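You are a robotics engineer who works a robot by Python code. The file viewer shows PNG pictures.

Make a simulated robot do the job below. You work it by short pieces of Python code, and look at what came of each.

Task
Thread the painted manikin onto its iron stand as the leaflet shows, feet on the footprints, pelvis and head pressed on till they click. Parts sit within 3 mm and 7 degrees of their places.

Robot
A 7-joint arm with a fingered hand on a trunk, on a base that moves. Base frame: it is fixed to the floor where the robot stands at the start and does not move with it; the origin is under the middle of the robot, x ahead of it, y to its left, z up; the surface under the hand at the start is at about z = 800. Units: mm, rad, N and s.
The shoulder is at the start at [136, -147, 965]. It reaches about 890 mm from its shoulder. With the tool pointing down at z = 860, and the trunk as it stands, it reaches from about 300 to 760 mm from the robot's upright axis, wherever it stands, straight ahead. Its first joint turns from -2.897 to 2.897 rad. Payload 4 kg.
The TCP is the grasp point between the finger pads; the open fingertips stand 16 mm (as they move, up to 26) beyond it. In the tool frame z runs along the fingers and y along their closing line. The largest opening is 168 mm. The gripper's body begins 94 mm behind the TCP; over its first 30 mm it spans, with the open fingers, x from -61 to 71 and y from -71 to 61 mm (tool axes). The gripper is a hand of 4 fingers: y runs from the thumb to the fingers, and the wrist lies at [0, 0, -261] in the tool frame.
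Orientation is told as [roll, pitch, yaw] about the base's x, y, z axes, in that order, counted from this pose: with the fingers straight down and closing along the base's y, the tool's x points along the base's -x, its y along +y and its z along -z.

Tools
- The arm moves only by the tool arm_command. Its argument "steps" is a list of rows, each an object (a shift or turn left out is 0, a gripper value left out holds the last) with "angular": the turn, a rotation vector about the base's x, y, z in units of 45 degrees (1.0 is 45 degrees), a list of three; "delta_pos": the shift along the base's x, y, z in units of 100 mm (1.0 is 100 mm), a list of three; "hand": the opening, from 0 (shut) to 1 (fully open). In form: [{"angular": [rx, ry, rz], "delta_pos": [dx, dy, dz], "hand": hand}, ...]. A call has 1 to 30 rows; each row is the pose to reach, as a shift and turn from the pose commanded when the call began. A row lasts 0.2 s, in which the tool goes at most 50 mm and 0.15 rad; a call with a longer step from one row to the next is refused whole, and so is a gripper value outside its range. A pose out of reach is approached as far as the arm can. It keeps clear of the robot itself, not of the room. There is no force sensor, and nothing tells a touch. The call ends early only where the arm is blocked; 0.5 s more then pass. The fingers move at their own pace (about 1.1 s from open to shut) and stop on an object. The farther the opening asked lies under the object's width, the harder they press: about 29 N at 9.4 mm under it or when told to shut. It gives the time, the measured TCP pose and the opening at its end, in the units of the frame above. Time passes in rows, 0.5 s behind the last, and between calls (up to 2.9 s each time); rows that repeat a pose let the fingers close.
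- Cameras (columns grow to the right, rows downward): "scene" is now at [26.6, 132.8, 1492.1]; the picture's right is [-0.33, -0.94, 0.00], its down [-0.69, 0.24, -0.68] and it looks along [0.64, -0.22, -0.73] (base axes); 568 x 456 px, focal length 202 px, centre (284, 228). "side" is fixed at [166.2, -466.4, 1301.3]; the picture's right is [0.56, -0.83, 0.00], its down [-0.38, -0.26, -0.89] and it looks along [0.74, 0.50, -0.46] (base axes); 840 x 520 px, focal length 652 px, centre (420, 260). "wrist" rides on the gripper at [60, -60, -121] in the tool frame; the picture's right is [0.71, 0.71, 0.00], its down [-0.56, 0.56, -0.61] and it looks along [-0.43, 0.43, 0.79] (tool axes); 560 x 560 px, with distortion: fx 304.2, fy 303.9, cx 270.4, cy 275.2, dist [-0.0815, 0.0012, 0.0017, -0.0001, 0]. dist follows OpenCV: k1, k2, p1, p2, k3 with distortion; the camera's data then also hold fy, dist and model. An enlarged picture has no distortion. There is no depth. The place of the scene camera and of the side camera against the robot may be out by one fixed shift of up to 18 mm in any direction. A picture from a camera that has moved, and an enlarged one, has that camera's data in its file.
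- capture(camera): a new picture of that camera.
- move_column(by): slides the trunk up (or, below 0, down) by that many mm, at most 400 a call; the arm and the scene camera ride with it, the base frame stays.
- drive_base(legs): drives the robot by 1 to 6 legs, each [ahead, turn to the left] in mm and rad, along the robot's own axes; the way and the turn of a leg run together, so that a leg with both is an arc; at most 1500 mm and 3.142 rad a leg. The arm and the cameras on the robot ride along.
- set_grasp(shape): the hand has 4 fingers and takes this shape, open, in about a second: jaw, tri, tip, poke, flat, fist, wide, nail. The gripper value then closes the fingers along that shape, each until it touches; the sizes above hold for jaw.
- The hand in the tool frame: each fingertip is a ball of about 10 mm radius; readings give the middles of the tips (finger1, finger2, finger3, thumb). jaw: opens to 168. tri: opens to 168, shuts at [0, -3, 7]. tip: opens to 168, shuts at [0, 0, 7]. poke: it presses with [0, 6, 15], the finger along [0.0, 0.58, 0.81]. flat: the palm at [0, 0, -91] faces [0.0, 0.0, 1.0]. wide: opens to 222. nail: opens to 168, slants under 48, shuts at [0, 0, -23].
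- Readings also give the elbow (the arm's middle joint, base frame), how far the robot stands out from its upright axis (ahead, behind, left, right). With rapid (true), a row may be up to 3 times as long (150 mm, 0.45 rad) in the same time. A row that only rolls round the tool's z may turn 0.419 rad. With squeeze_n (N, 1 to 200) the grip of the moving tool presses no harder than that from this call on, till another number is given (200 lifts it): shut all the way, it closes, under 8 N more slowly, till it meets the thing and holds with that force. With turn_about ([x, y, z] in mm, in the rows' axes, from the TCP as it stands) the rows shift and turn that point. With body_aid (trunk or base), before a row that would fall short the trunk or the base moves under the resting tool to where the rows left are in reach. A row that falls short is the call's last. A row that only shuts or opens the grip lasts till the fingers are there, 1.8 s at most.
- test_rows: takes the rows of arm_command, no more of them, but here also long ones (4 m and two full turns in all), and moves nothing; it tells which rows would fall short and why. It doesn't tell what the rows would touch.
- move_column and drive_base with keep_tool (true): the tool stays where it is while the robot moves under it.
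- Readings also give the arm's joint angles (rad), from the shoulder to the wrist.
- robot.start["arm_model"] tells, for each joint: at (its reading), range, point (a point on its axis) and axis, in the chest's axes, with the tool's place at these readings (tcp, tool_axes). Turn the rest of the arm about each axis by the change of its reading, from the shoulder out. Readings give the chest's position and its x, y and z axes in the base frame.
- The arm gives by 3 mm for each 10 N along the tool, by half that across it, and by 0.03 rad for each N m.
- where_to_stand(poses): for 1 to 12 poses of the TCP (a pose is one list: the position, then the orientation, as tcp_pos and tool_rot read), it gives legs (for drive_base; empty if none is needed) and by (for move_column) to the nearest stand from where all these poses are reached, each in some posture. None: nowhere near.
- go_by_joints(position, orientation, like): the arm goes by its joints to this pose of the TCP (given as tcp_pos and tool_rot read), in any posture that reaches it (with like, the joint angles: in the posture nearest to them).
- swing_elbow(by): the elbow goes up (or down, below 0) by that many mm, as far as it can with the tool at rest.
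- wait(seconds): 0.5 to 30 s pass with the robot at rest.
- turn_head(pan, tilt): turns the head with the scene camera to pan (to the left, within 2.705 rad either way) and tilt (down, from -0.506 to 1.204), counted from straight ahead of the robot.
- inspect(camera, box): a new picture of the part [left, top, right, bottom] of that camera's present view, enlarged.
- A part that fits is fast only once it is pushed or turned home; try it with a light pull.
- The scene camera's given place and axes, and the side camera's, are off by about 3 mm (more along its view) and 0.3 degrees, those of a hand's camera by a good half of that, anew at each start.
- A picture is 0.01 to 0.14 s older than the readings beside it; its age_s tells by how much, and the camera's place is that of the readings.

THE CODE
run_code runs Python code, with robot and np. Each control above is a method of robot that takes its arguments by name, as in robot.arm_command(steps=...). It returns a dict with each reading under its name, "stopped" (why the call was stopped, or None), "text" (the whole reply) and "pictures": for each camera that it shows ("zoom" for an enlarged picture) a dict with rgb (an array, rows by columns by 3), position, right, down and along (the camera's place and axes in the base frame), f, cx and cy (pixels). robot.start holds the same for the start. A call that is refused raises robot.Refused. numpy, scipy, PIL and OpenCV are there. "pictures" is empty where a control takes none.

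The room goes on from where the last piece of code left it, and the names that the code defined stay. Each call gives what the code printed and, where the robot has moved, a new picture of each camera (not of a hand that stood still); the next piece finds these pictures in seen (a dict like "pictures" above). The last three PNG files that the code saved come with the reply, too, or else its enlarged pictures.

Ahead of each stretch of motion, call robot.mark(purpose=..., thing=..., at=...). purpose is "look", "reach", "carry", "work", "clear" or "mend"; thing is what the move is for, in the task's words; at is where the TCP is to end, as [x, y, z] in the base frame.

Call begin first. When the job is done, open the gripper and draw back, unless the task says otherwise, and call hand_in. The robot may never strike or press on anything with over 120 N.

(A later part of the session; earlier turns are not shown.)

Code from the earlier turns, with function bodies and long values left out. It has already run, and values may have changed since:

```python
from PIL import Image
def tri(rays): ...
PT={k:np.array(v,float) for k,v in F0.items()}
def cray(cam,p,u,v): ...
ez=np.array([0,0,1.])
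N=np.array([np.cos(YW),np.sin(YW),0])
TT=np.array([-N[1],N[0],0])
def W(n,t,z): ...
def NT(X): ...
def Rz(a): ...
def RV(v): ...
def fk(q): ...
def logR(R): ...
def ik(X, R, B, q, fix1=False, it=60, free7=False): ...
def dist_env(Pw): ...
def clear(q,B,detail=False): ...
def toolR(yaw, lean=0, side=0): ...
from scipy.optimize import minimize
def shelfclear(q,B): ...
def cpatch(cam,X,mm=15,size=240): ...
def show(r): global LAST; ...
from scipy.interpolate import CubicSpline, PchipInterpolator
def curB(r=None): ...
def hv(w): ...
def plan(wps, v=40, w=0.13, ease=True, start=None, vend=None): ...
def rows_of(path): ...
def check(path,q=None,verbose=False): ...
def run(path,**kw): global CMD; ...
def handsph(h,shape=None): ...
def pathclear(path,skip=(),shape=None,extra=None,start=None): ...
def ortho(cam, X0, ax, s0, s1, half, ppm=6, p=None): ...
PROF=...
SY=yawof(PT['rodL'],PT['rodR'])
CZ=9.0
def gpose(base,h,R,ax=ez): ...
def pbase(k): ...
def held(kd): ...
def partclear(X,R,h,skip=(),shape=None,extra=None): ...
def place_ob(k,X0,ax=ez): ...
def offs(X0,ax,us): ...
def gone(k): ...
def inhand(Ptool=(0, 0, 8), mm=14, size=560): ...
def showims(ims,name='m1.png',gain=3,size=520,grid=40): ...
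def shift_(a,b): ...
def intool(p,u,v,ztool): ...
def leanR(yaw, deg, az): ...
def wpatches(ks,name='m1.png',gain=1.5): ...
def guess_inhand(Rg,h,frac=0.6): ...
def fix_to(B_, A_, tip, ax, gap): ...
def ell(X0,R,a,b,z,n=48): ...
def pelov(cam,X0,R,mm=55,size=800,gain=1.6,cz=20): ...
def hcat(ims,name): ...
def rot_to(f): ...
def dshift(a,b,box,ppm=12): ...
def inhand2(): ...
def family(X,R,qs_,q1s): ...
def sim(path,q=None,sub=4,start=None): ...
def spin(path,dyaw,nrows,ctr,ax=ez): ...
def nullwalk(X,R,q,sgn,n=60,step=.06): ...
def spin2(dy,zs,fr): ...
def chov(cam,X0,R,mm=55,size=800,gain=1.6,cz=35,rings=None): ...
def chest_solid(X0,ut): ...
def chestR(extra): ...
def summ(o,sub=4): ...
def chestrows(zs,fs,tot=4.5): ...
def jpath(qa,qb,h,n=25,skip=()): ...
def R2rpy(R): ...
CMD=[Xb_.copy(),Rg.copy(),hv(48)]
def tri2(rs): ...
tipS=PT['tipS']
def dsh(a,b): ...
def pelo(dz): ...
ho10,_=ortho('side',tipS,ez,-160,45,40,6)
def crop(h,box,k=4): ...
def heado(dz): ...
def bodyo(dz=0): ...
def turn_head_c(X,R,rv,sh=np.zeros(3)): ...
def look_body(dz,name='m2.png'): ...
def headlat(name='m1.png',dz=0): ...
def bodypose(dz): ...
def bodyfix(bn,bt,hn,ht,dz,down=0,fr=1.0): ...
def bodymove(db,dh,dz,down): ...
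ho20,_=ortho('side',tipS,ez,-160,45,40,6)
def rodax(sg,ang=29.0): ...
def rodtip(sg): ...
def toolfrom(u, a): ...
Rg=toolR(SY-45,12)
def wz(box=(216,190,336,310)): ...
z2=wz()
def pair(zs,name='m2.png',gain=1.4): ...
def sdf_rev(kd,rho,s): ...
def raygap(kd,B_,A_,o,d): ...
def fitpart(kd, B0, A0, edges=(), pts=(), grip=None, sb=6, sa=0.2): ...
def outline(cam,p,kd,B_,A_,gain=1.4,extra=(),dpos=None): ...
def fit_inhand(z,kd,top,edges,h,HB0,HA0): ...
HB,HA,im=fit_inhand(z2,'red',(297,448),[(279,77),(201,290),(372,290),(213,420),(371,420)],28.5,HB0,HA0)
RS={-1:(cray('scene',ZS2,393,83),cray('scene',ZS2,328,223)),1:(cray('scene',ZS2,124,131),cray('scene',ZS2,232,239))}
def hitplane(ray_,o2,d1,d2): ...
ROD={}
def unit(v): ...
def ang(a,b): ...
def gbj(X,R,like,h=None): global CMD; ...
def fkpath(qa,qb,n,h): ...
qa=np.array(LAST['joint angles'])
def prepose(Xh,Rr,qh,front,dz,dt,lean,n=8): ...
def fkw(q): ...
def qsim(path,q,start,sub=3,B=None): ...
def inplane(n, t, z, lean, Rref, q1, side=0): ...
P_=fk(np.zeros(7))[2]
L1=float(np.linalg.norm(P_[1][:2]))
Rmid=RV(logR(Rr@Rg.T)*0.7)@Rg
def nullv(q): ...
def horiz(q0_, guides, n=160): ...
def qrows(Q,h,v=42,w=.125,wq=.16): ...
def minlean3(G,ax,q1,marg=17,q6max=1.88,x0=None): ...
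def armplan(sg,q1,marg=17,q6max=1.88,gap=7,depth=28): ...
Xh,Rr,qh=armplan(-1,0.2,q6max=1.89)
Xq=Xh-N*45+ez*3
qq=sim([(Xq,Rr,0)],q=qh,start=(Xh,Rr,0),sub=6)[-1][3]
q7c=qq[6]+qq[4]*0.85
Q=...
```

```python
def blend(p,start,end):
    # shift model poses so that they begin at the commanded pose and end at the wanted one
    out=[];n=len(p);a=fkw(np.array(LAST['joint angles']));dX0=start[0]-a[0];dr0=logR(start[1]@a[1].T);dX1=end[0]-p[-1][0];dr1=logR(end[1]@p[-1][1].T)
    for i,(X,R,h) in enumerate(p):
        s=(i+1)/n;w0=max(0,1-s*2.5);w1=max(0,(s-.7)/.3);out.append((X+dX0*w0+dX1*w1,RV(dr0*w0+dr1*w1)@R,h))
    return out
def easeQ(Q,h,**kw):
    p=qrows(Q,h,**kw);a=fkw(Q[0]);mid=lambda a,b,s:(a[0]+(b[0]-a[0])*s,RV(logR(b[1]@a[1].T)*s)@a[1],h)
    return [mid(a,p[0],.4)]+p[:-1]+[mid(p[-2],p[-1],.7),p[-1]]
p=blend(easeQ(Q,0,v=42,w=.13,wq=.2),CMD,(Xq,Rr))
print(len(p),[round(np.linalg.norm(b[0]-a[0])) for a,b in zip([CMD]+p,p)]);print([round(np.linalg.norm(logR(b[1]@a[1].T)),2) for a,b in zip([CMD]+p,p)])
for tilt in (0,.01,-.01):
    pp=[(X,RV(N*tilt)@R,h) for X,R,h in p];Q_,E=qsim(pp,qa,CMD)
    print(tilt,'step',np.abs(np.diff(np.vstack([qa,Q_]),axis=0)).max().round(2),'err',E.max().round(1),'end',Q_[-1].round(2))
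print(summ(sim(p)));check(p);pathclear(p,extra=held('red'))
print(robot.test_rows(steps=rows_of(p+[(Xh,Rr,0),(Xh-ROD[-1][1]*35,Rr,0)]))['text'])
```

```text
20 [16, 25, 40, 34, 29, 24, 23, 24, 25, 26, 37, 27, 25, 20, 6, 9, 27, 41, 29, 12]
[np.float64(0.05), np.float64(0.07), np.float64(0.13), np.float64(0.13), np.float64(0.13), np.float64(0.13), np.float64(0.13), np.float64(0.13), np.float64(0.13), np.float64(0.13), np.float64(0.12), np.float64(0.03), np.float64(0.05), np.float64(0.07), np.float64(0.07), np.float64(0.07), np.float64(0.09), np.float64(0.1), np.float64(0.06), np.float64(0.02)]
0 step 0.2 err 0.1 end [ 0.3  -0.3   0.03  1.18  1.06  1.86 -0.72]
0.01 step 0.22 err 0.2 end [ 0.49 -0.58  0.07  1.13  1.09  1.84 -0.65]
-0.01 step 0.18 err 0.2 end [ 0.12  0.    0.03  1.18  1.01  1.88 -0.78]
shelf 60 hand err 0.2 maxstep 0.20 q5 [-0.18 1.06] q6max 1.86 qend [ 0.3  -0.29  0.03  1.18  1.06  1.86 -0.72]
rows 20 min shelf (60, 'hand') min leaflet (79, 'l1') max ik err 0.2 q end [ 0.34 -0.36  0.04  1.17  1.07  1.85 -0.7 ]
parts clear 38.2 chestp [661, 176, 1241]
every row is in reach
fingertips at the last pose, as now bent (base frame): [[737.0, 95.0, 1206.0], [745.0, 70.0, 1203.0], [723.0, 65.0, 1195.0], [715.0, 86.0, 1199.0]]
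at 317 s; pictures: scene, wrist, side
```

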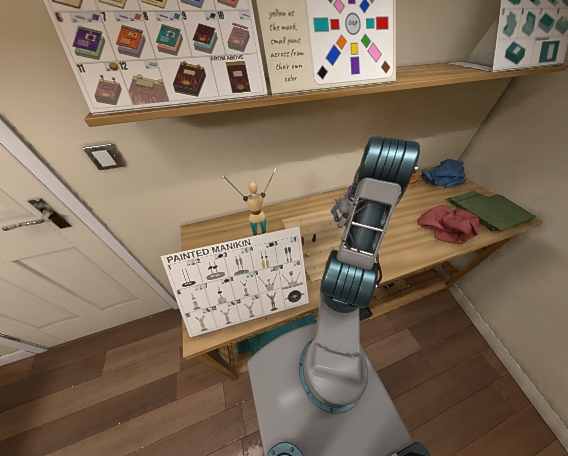

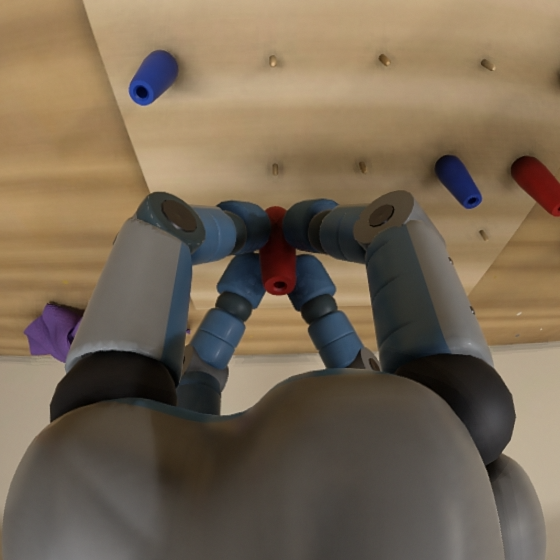

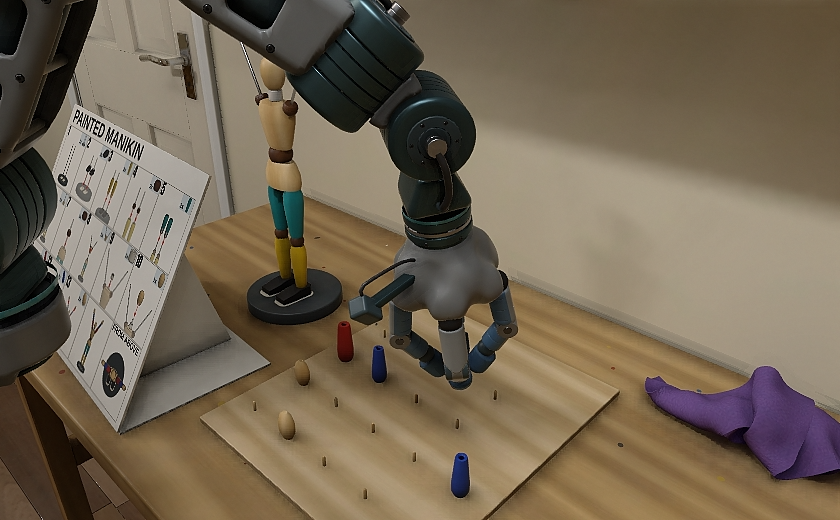

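```python
robot.mark(purpose='carry',thing='red upper arm',at=[float(x) for x in Xh])
r=run(p)
z3=wz();pair([z2,z3])
zs=robot.inspect(camera='side',box=[200,0,360,130])['pictures']['zoom'];Image.fromarray(np.clip(zs['rgb']*1.4,0,255).astype(np.uint8)).save('m3.png')
print(clear(np.array(LAST['joint angles']),curB()))
```

```text
t 321.6 stop None tcp [680.6, 69.4, 1239.4] nt [ 661.06  176.17 1239.4 ] rot [0.135, 0.306, -2.025] w 17.4
 q [0.358, -0.384, 0.038, 1.171, 1.079, 1.852, -0.705] base [160.2, 213.8, -0.168] chest [159.6, 211.6, 1105.0] trunk [-590.0, 0.0]
 tips [[18.5, -0.1, 6.6], [-0.2, 18.2, 6.7], [-16.0, -0.4, 7.2], [-0.2, -17.1, 5.7]]
 err nt [ 0.51  0.64 -1.16] rot(mrad) [ 3.66 -1.15  0.81]
(61, 'hand', 85, 'l1')
at 322 s; pictures: scene, wrist, side, m2.png, m3.png
```

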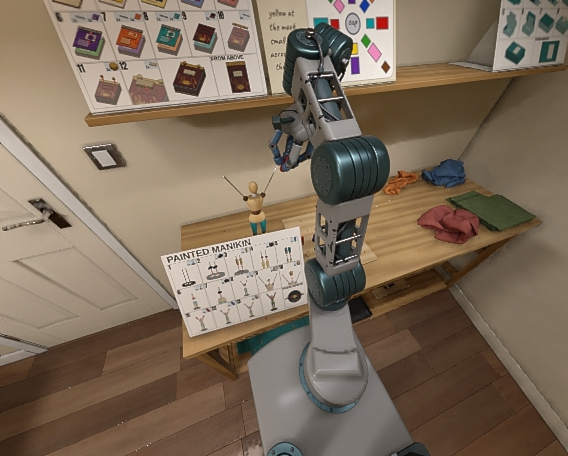

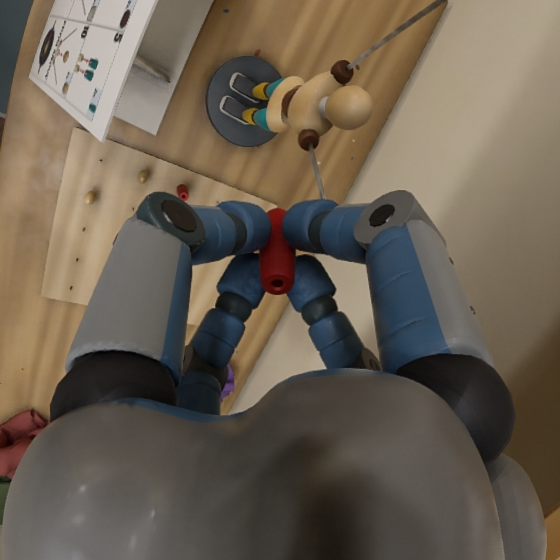

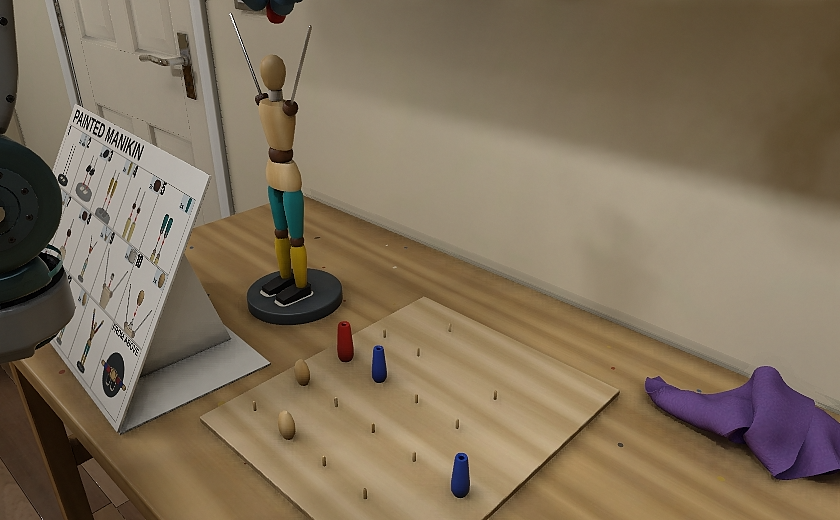

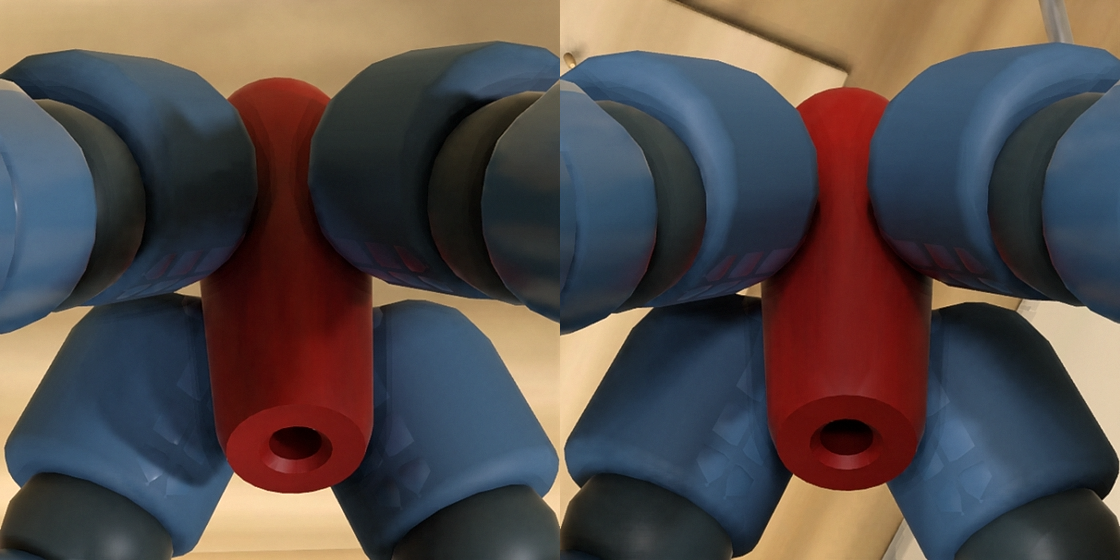

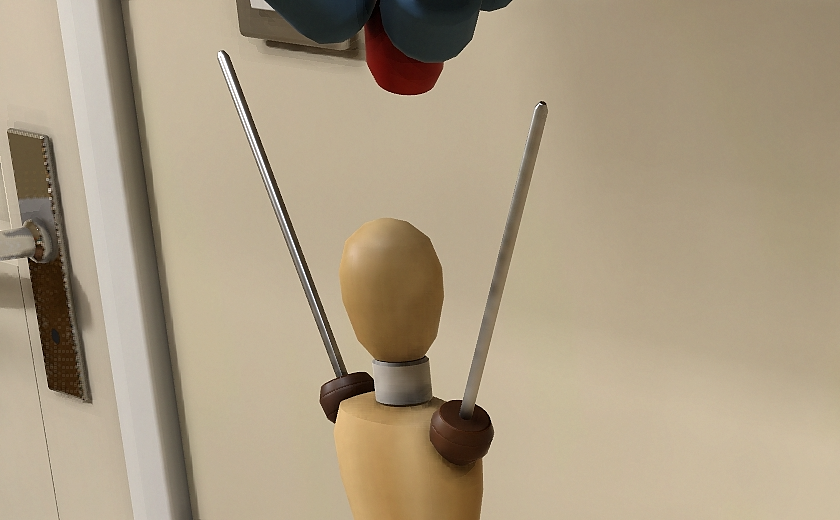

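```python
sl={1:((222,51.5),(338,375)),-1:((542.5,102.5),(466,416))}
SH={}
for sg in (1,-1):
    T_,e1=tri([cray('side',zs,*sl[sg][0]),RS[sg][0]]);S_,e2=tri([cray('side',zs,*sl[sg][1]),RS[sg][1]]);a_=unit(T_-S_)
    print(sg,NT(T_),np.round(e1,1),NT(S_),np.round(e2,1),np.linalg.norm(T_-S_).round(1),ang(a_,ez),NT(a_));ROD[sg]=(T_,a_);SH[sg]=S_
HB,HA,im=fit_inhand(z3,'red',(286,440),[(282,87),(202,290),(372,290),(207,420),(367,420)],27.5,HB,HA)
X_,R_=CMD[:2];B_=X_+R_@HB;A_=R_@HA
ps_=cpatch('side',B_+A_*8,26,560);pc_=cpatch('scene',B_+A_*8,26,560)
ims=[im,outline('side',ps_,'red',B_,A_),outline('scene',pc_,'red',B_,A_)]
def row(ims,name='m2.png'):
    M=Image.new('RGB',(sum(i.width for i in ims),max(i.height for i in ims)));x=0
    for i in ims: M.paste(i,(x,0));x+=i.width
    M.save(name)
row(ims)
```

```text
1 [ 718.06  361.03 1196.38] [0. 0.] [ 714.97  309.34 1101.  ] [0.5 0.5] 108.5 28.497430208554828 [0.03 0.48 0.88]
-1 [ 714.26  190.35 1196.28] [0.1 0.1] [ 714.84  241.47 1098.  ] [0.6 0.6] 110.8 27.48453543626212 [-0.01 -0.46  0.89]
 fit res [ 0.3 -0.4  0.2  2.5  2.9  0.5  0.4  0.  -1.7  1.2 -0.  -0.5]
in hand: B [ 3.4 -1.5 35.6] A [-0.08  0.06 -0.99] lean 5.9 grip h 26.9
at 322 s; pictures: m2.png
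```

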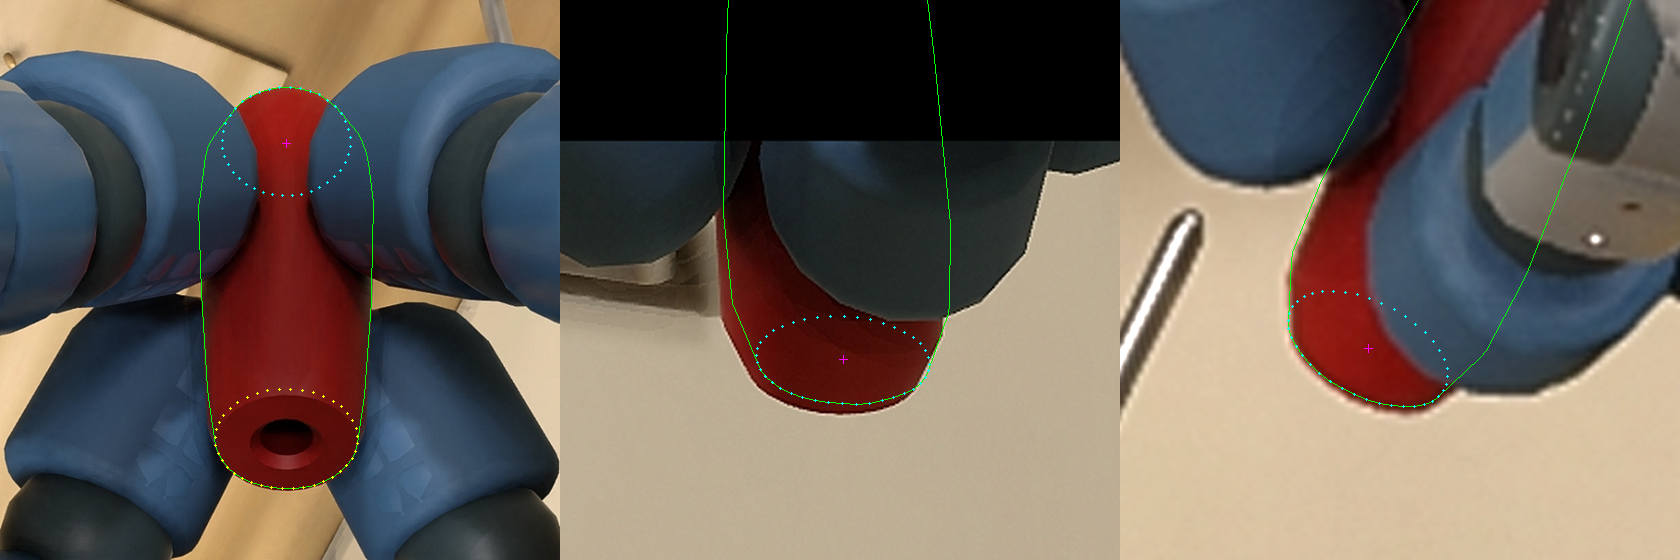

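```python
PROF['red']=([0,5,14,30,46,52],[8,10.3,10.5,9.4,8.3,6.8])
sg=-1;T_,a_=ROD[sg];A_=Rr@HA;Xh=T_+A_*6-Rr@HB
p=[(CMD[0]+(Xh-CMD[0])*s+ez*e_,Rr,0) for s,e_ in ((.3,1),(.68,2),(.92,1.5),(1,0))]
print(NT(Xh),summ(sim(p)));assert min(x[0] for x in sim(p))>=13
r=run(p)
def hoverlook(kd,sg,off=np.zeros(3),mm=22,cams=('side','scene')):
    T_,a_=ROD[sg];B_=CMD[0]+CMD[1]@HB+off;A_=CMD[1]@HA;P={c:cpatch(c,T_+a_*6,mm,560) for c in cams};P['wrist']=wz((216,160,346,300))
    row([outline(c,P[c],kd,B_,A_,extra=[T_]) for c in P]);return P
HP=hoverlook('red',sg)
```

```text
[ 705.94  176.06 1234.71] shelf 17 hand err 0.1 maxstep 0.08 q5 [1.00 1.08] q6max 1.86 qend [ 0.34 -0.35  0.21  0.98  1.01  1.86 -0.64]
t 322.9 stop None tcp [723.7, 61.7, 1236.1] nt [ 704.83  175.38 1236.1 ] rot [0.134, 0.306, -2.025] w 17.4
 q [0.339, -0.342, 0.213, 0.974, 1.0, 1.871, -0.646] base [160.2, 213.8, -0.168] chest [159.4, 211.9, 1105.0] trunk [-590.0, 0.0]
 tips [[18.5, -0.1, 6.6], [-0.2, 18.2, 6.7], [-16.0, -0.4, 7.2], [-0.2, -17.1, 5.7]]
 err nt [-1.1  -0.67  1.39] rot(mrad) [ 3.94 -0.24  1.11]
at 323 s; pictures: scene, wrist, side, m2.png
```

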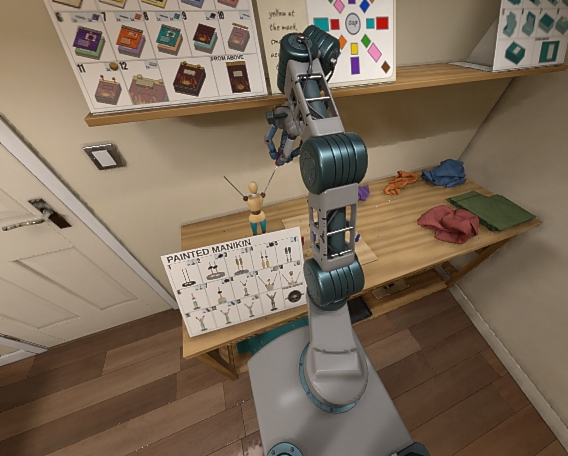

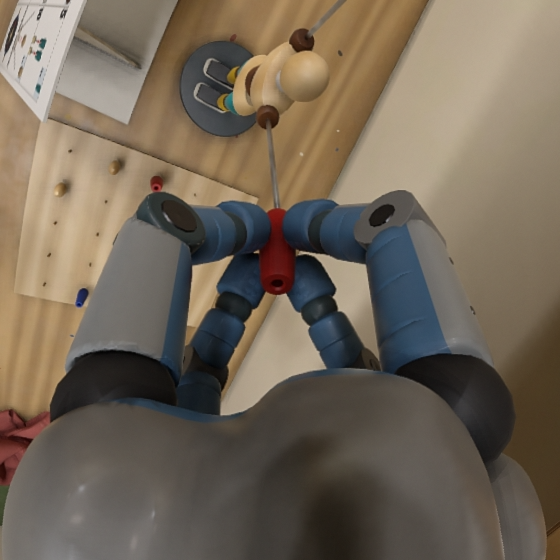

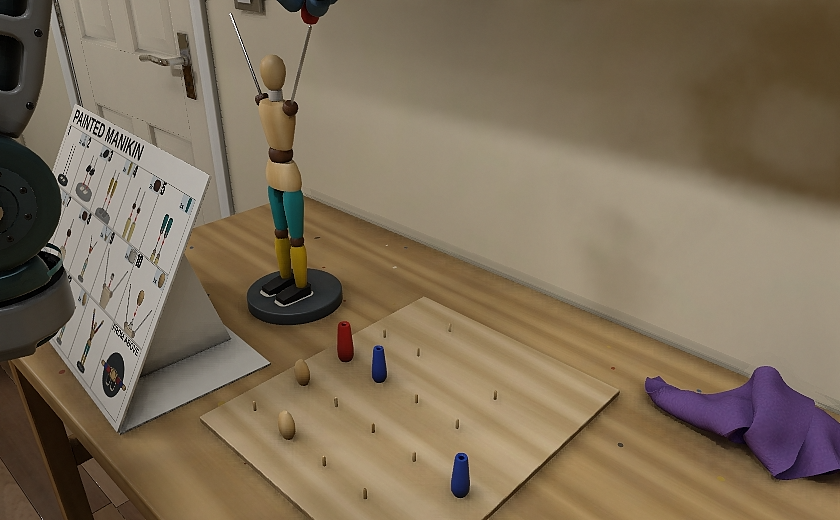

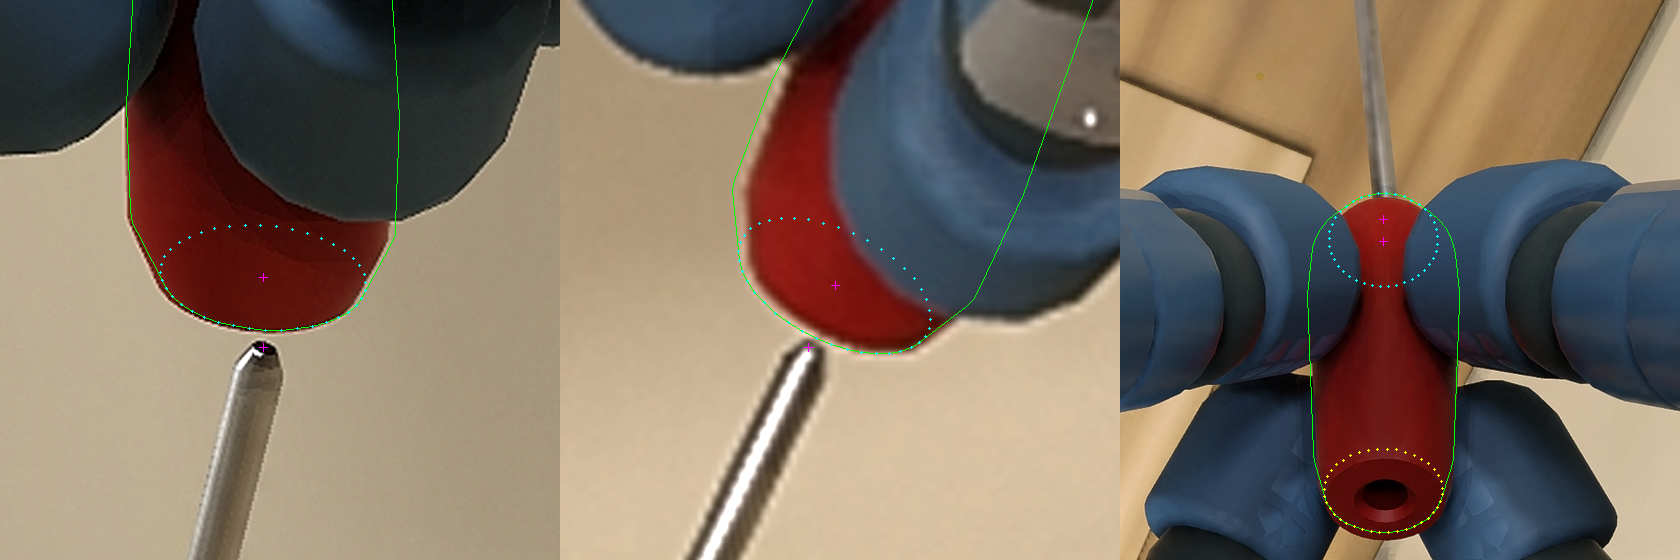

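```python
def thread(A_,a_,gap,depth,corr_,steps=(2.5,3,3.5,4,5,6,6,6)):
    e=unit(A_-a_*(A_@a_));out=[];c=0;tot=gap+depth
    for s in steps:
        c=min(c+s,tot) if tot-(c+s)>1.5 else tot
        out.append((CMD[0]+corr_-A_*c+e*0.4*min(1,max(0,c-gap)/8),CMD[1],0))
        if c>=tot: break
    return out
p=thread(A_,a_,6,20,TT*0.6)
print(len(p),summ(sim(p)))
robot.mark(purpose='carry',thing='red upper arm',at=[float(x) for x in p[-1][0]])
r=run(p,squeeze_n=1.5)
def onlook(kd,sg,depth,mm=34):
    T_,a_=ROD[sg];B_=T_-a_*depth;P={c:cpatch(c,T_-a_*8,mm,560) for c in ('side','scene')};P['wrist']=wz((216,160,346,300))
    row([outline(c,P[c],kd,B_,a_,extra=[T_]) for c in P]);return P
P_=onlook('red',sg,20);o=bodypose(0)
```

```text
7 shelf 17 hand err 0.1 maxstep 0.06 q5 [1.00 1.25] q6max 1.87 qend [ 0.34 -0.4   0.25  1.01  1.25  1.82 -0.85]
t 324.6 stop None tcp [729.8, 70.4, 1211.1] nt [ 709.48  184.94 1211.1 ] rot [0.134, 0.299, -2.025] w 16.3
 q [0.335, -0.4, 0.246, 1.011, 1.236, 1.817, -0.833] base [160.2, 213.8, -0.168] chest [159.4, 211.8, 1105.0] trunk [-590.0, 0.0]
 tips [[18.5, -0.1, 6.6], [-0.2, 18.2, 6.7], [-16.0, -0.4, 7.2], [0.0, -16.6, 6.9]]
 err nt [-0.77 -0.68  0.32] rot(mrad) [-2.76  1.8   1.11]
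{'side': [(0.0, 0.0, 0.997), (0.0, 0.0, 0.997), (0.0, 0.0, 0.997), (0.0, 0.17, 0.992)], 'scene': (0.1, -0.1, 0.997), 'bottom_w': np.float64(0.0), 'head_w': np.float64(0.0)}
at 325 s; pictures: scene, wrist, side, m2.png
```

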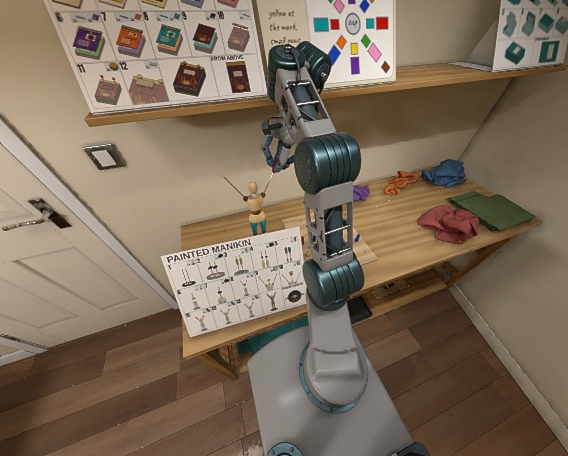

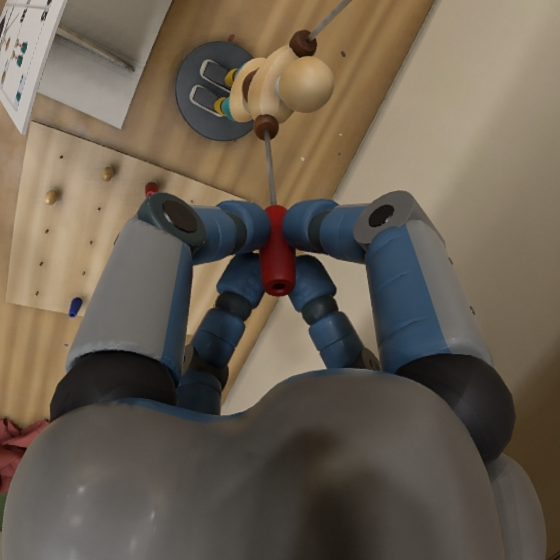

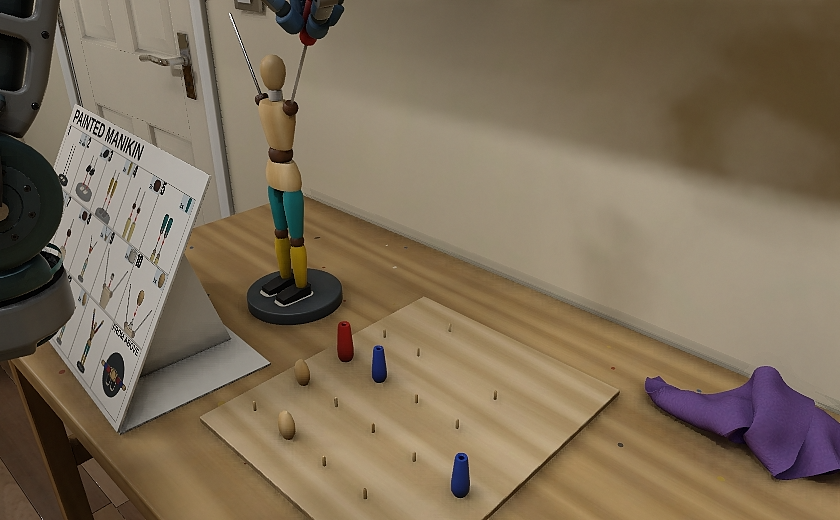

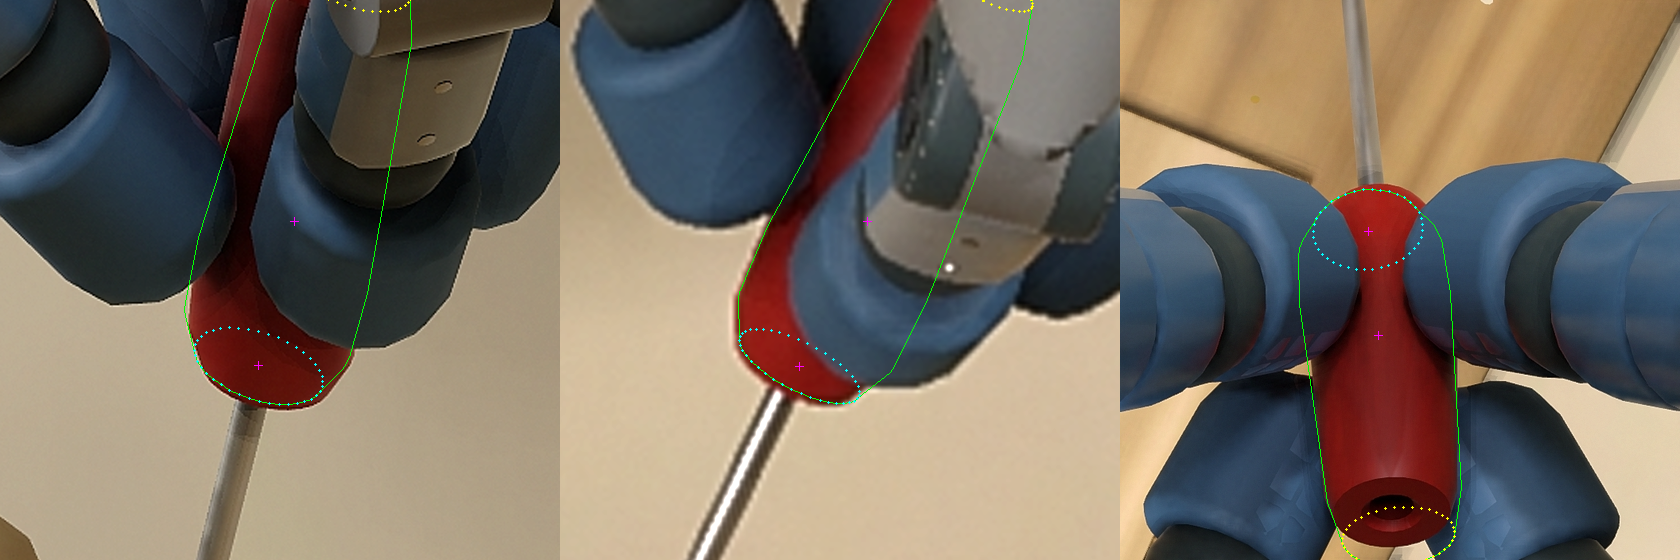

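```python
X0_,R0r=CMD[0].copy(),CMD[1].copy()
robot.mark(purpose='clear',thing='red upper arm',at=[float(x) for x in X0_])
r=run([(X0_,R0r,hv(32))],squeeze_n=8)
o=bodypose(0)
def armlook(sg,kinds,name='m2.png',mm=70):
    T_,a_=ROD[sg];S_=SH[sg];ims=[]
    for c in ('side','scene'):
        p_=cpatch(c,S_+a_*58,mm,700);im=Image.fromarray(np.clip(p_['rgb']*1.4,0,255).astype(np.uint8));ims.append(im)
    row(ims,name)
armlook(sg,['red'])
```

```text
t 325.6 stop None tcp [730.0, 70.8, 1211.1] nt [ 709.61  185.36 1211.1 ] rot [0.134, 0.299, -2.025] w 30.5
 q [0.335, -0.4, 0.246, 1.011, 1.236, 1.815, -0.831] base [160.2, 213.8, -0.168] chest [159.5, 211.9, 1105.0] trunk [-590.0, 0.0]
 tips [[24.5, -0.5, 6.7], [0.2, 25.0, 7.1], [-26.1, 0.1, 7.0], [-0.1, -24.2, 7.2]]
 err nt [-0.64 -0.25  0.32] rot(mrad) [-2.76  1.8   1.11]
{'side': [(0.0, 0.0, 0.997), (0.0, 0.0, 0.997), (-0.17, 0.0, 0.997), (13.33, 42.33, 0.768)], 'scene': (0.0, -0.1, 0.997), 'bottom_w': np.float64(-2.91), 'head_w': np.float64(18.03)}
at 326 s; pictures: scene, wrist, side, m2.png
```

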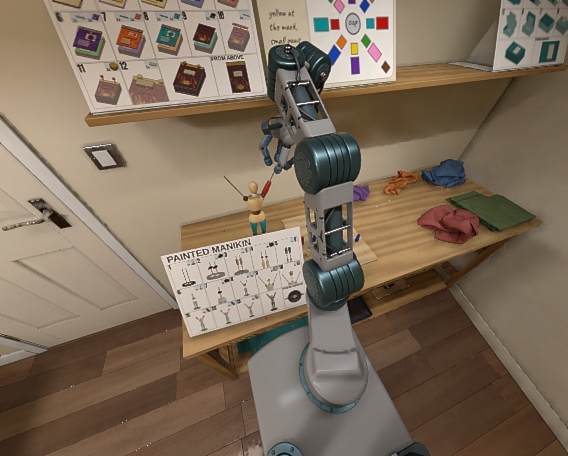

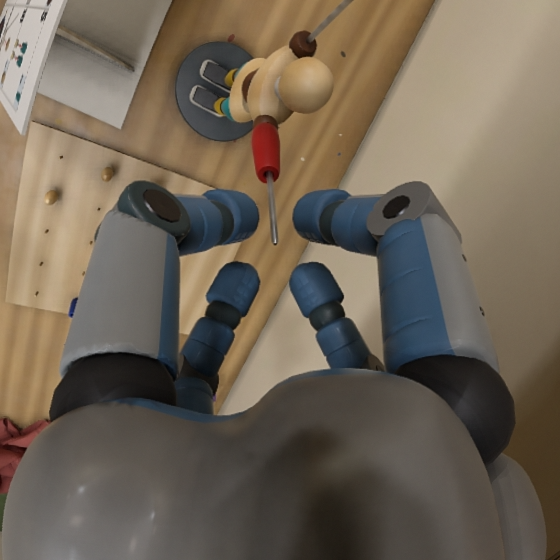

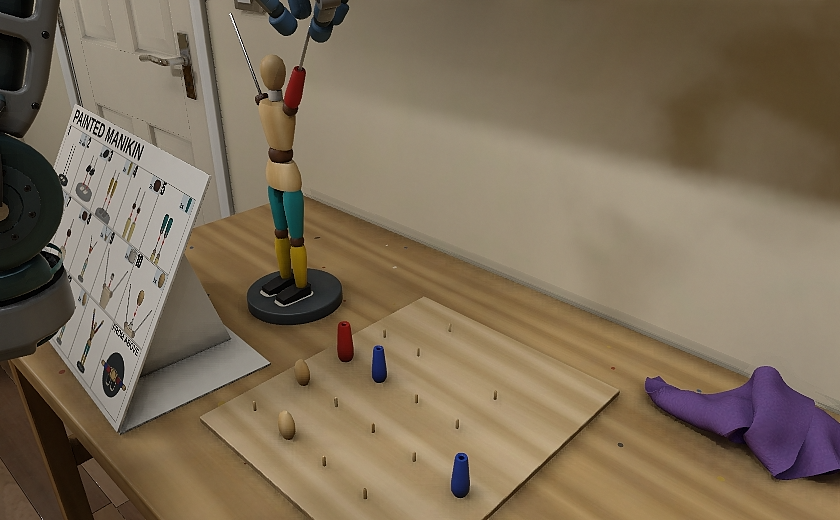

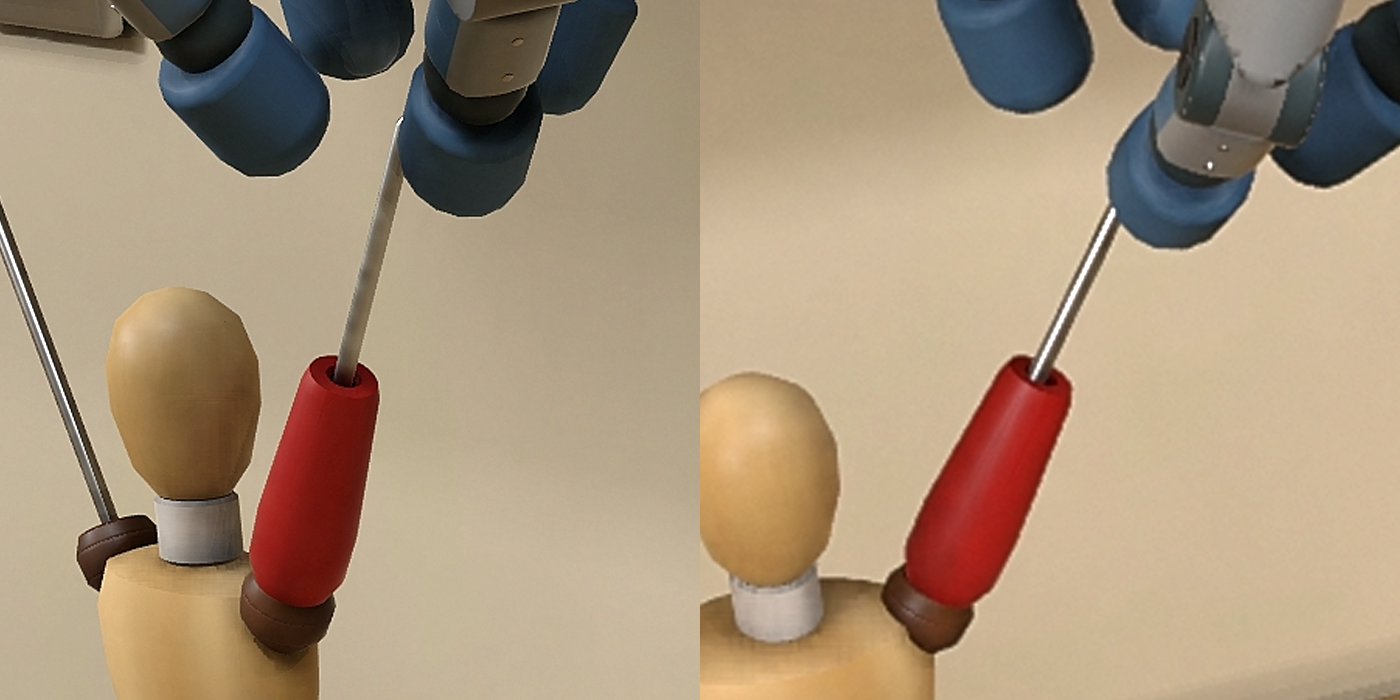

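```python
place_ob('redR',SH[-1],ROD[-1][1])
def bodypose(dz=0):
    h_,_=ortho('side',tipS+ez*dz,ez,-160,45,40,6)
    S=[dshift(ho10,h_,b,6) for b in ((80,1060,380,1170),(80,960,380,1100),(120,800,350,960),(70,520,200,760))]
    print('body vs clicked (across, up):',[s[:2] for s in S]);return S
bodypose()
def pickR(lean,az):
    # wrist leaned toward azimuth az (180 = toward the robot, 270 = to the right)
    dv=N*np.cos(np.radians(az))+TT*np.sin(np.radians(az));return toolfrom(ez*np.cos(np.radians(lean))+dv*np.sin(np.radians(lean)),ez)
def pickscan(k,h,lean,w,azs=range(170,291,10),q0_=(.25,.15,.4,2.0,0,.5,-1.0)):
    for az in azs:
        R_=pickR(lean,az);X_=gpose(pbase(k),h,R_);c=min(partclear(X_+ez*dz,R_,hv(w),(k,)) for dz in range(0,90,10));q,e=ik(X_,R_,curB(),np.array(q0_))
        print(az,c,clear(q,curB())[2:],round(dist_env(handsph(hv(w))@R_.T+X_)[1]-13),q.round(2),round(e,1))
pickscan('redL',29,20,32)
HB,HA=guess_inhand(pickR(10,180),27.5,1.0)
for q1_ in (-0.3,-0.5,-0.7): armplan(1,q1_,q6max=1.9,depth=20)
```

```text
body vs clicked (across, up): [(0.0, 0.0), (0.0, 0.0), (-0.17, 0.0), (0.17, -1.83)]
170 (19.8, 'blueL') (12, 'j6') 101 [ 0.19  0.17  0.29  2.51 -0.07  0.01 -0.98] 0.1
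180 (24.2, 'blueL') (23, 'j6') 99 [ 0.26  0.15  0.3   2.49 -0.14  0.03 -1.18] 0.1
190 (20.3, 'handL') (38, 'j6') 101 [ 0.32  0.12  0.31  2.47 -0.2   0.07 -1.37] 0.1
200 (13.4, 'handL') (53, 'j6') 106 [ 0.38  0.09  0.34  2.43 -0.26  0.13 -1.55] 0.1
210 (6.8, 'blueL') (68, 'j6') 113 [ 0.43  0.06  0.37  2.38 -0.3   0.2  -1.72] 0.0
220 (-1.7, 'blueL') (83, 'j6') 123 [ 0.47  0.02  0.4   2.32 -0.34  0.28 -1.87] 0.1
230 (-6.9, 'blueL') (94, 'l1') 125 [ 0.5  -0.01  0.44  2.25 -0.37  0.36 -2.02] 0.0
240 (-4.0, 'blueL') (97, 'l1') 126 [ 0.53 -0.04  0.48  2.18 -0.39  0.45 -2.16] 0.1
250 (3.8, 'blueL') (99, 'l1') 128 [ 0.55 -0.07  0.52  2.1  -0.4   0.54 -2.3 ] 0.0
260 (12.9, 'blueL') (100, 'l1') 131 [ 0.57 -0.1   0.56  2.02 -0.41  0.63 -2.43] 0.0
270 (21.0, 'blueL') (102, 'l1') 133 [ 0.58 -0.13  0.6   1.95 -0.42  0.71 -2.56] 0.0
280 (12.4, 'blueL') (102, 'l1') 135 [ 0.58 -0.16  0.64  1.87 -0.41  0.79 -2.69] 0.0
290 (3.3, 'blueL') (103, 'l1') 137 [ 0.59 -0.2   0.67  1.8  -0.4   0.87 -2.83] 0.1
hand-wire 23.4 piece-wire 13.4 hover [ 711.2  373.8 1237.3] [ 0.25 -0.19 -0.95] [-0.3   0.02  0.28  0.88 -0.88  1.9  -0.55] (16, 'hand', 87, 'l1')
 stroke [15, 17, 21, 23] [-0.27  0.04  0.29  0.95 -1.12  1.84 -0.34] err 0.1
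hand-wire 22.4 piece-wire 12.4 hover [ 711.4  374.6 1237. ] [ 0.25 -0.22 -0.94] [-0.5   0.3   0.3   0.85 -0.92  1.9  -0.55] (16, 'hand', 99, 'l1')
 stroke [15, 18, 22, 24] [-0.51  0.37  0.32  0.91 -1.16  1.84 -0.36] err 0.1
hand-wire 21.8 piece-wire 11.8 hover [ 711.5  375.1 1236.9] [ 0.25 -0.23 -0.94] [-0.7   0.58  0.35  0.77 -0.9   1.9  -0.62] (16, 'hand', 117, 'l1')
 stroke [15, 18, 22, 24] [-0.75  0.69  0.38  0.81 -1.12  1.84 -0.46] err 0.0
at 326 s; pictures: 1694_zoom.png
```

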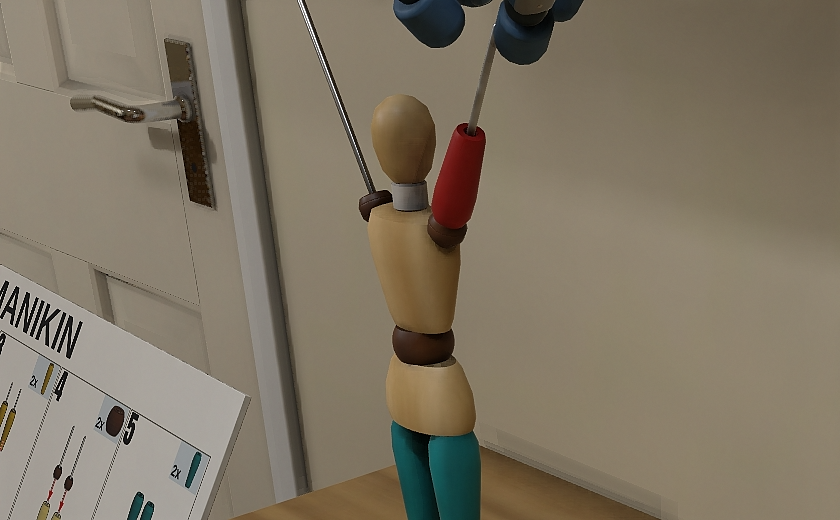

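```python
def bodypose(dz=0):
    h_,_=ortho('side',tipS+ez*dz,ez,-160,45,40,6)
    S=[dshift(ho10,h_,b,6) for b in ((80,1060,380,1170),(80,960,380,1100),(120,800,350,960))]+[dshift(ho20,h_,(165,385,245,470),6)]
    print('body vs clicked (across, up):',[s[:2] for s in S]);return S
def rollz(R,deg): return R@RV(np.array([0,0,np.radians(deg)]))
def midp(a,b,s): return (a[0]+(b[0]-a[0])*s,RV(logR(b[1]@a[1].T)*s)@a[1],a[2]+(b[2]-a[2])*s)
def retpath(sg,Xpre,Rpre,w,ysum,rise=16,q0_=(.4,0,.4,2.0,-.2,.6,-1.2),v=44):
    T_,a_=ROD[sg];h=hv(w);c=tuple(CMD);R_=c[1]
    p1=[(c[0]+a_*rise*.45,R_,h),(c[0]+a_*rise-N*5,R_,h),(c[0]+a_*(rise+3)-N*26,R_,h)]
    qs=qsim(p1,np.array(LAST['joint angles']),c)[0][-1];qe,e=ik(Xpre,Rpre,curB(),np.array(q0_));q7c=qs[6]+qs[4]*0.85;ys=qs[0]+qs[1]
    f=lambda s:ys+(ysum-ys)*s;g7=lambda s:q7c+(qe[6]-q7c)*s
    G=[[f(.45),0,-0.06,1.33,qs[4]*.55,1.77,q7c-qs[4]*.47],[f(.85),0,-0.12,1.39,0.04*np.sign(qs[4]),1.71,g7(.05)],[f(.95),0,-0.12,1.47,0,1.6,g7(.15)],[ysum,0,-0.11,1.68,0,1.36,g7(.35)],
       [(ysum+qe[0]+qe[1])/2,0,(qe[2]-.11)/2-.07,(qe[3]+1.68)/2+.08,qe[4]*.35,(qe[5]+1.36)/2,g7(.7)],qe]
    for g in G[:-1]: g[1]=g[0]-qs[0]*.6-qe[0]*.4;g[0]=qs[0]*.6+qe[0]*.4
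    Q=horiz(qs,G);p2=qrows(Q,h,v=v,w=.135,wq=.22);n=len(p2);a=fkw(qs);d0=p1[-1][0]-a[0];r0=logR(p1[-1][1]@a[1].T);d1=Xpre-p2[-1][0];r1=logR(Rpre@p2[-1][1].T)
    p2=[(X+d0*max(0,1-(i+1)/n*3)+d1*max(0,((i+1)/n-.6)/.4),RV(r0*max(0,1-(i+1)/n*3)+r1*max(0,((i+1)/n-.6)/.4))@R,h) for i,(X,R,_) in enumerate(p2)]
    return p1+p2[:-1]+[midp(p2[-2],p2[-1],.7),p2[-1]]
def report(p,skip=(),extra=None):
    print(len(p),'mm',[round(np.linalg.norm(b[0]-a[0])) for a,b in zip([CMD]+p,p)],'rot max',max(round(np.linalg.norm(logR(b[1]@a[1].T)),3) for a,b in zip([CMD]+p,p)))
    qa=np.array(LAST['joint angles'])
    for tilt in (.01,-.01):
        Q_,E=qsim([(X,RV(N*tilt)@R,h) for X,R,h in p],qa,CMD);print(' tilt',tilt,'step',np.abs(np.diff(np.vstack([qa,Q_]),axis=0)).max().round(2),'err',E.max().round(1),'end',Q_[-1].round(2))
    print(summ(sim(p)));check(p);return pathclear(p,skip=skip,extra=extra)
k='redL';hA=29.0;Rg=rollz(pickR(20,270),90);print(NT(Rg@np.array([.707,-.707,0])).round(2),NT(Rg[:,2]).round(2))
Xg=gpose(pbase(k),hA,Rg);Xpre=Xg+ez*58
p=retpath(-1,Xpre,Rg,36,0.36);report(p);print([np.round(NT(x[0])).astype(int).tolist() for x in p[::2]])
pathclear([(Xg,Rg,hv(32))],start=p[-1])
```

```text
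[-1.  0. -0.] [ 0.    0.34 -0.94]
22 mm [7, 10, 21, 41, 31, 18, 11, 10, 22, 23, 27, 31, 31, 31, 30, 29, 26, 27, 29, 29, 20, 9] rot max 0.128
 tilt 0.01 step 0.2 err 0.2 end [ 0.67 -0.25  0.47  1.9  -0.51  0.86 -0.85]
 tilt -0.01 step 0.22 err 0.2 end [ 0.28  0.31  0.45  1.94 -0.46  0.9  -1.04]
shelf 21 hand err 0.2 maxstep 0.21 q5 [-0.48 1.24] q6max 1.84 qend [ 0.48  0.02  0.45  1.94 -0.48  0.87 -0.95]
rows 22 min shelf (21, 'hand') min leaflet (82, 'l1') max ik err 0.1 q end [ 0.46  0.06  0.45  1.94 -0.48  0.88 -0.96]
parts clear 13.8 chestp [710, 185, 1213]
[[710, 182, 1217], [684, 177, 1228], [641, 119, 1227], [633, 92, 1233], [637, 66, 1222], [651, 41, 1182], [661, 35, 1121], [659, 39, 1060], [663, 51, 1007], [666, 68, 954], [663, 91, 910]]
parts clear 4.3 redL [662, 96, 845]
at 326 s; pictures: none, as the robot has not moved
```

```python
robot.mark(purpose='reach',thing='red upper arm',at=[float(x) for x in Xg])
r=run(p)
S=bodypose()
ps,ks=wpatches(['redL','blueL','blueR','handL','handR']+[x for x in PT if x.startswith('peg')]);print(ks)
```

```text
t 330.4 stop None tcp [666.8, -12.2, 903.9] nt [660.34  93.41 903.9 ] rot [0.248, 0.246, -0.914] w 34.3
 q [0.501, 0.002, 0.45, 1.93, -0.483, 0.881, -0.942] base [160.2, 213.8, -0.168] chest [159.6, 212.0, 1105.0] trunk [-590.0, 0.0]
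 tips [[27.5, 0.1, 7.1], [-0.2, 27.1, 7.3], [-27.0, 0.1, 6.4], [-0.6, -27.1, 6.8]]
 err nt [-1.8  -2.68  1.14] rot(mrad) [-1.57  3.85  0.09]
body vs clicked (across, up): [(0.0, 0.0), (0.0, 0.0), (-0.17, 0.0), (0.0, 0.0)]
['redL', 'blueL', 'handL', 'pegA', 'pegE', 'pegL']
at 330 s; pictures: scene, wrist, side, m1.png
```

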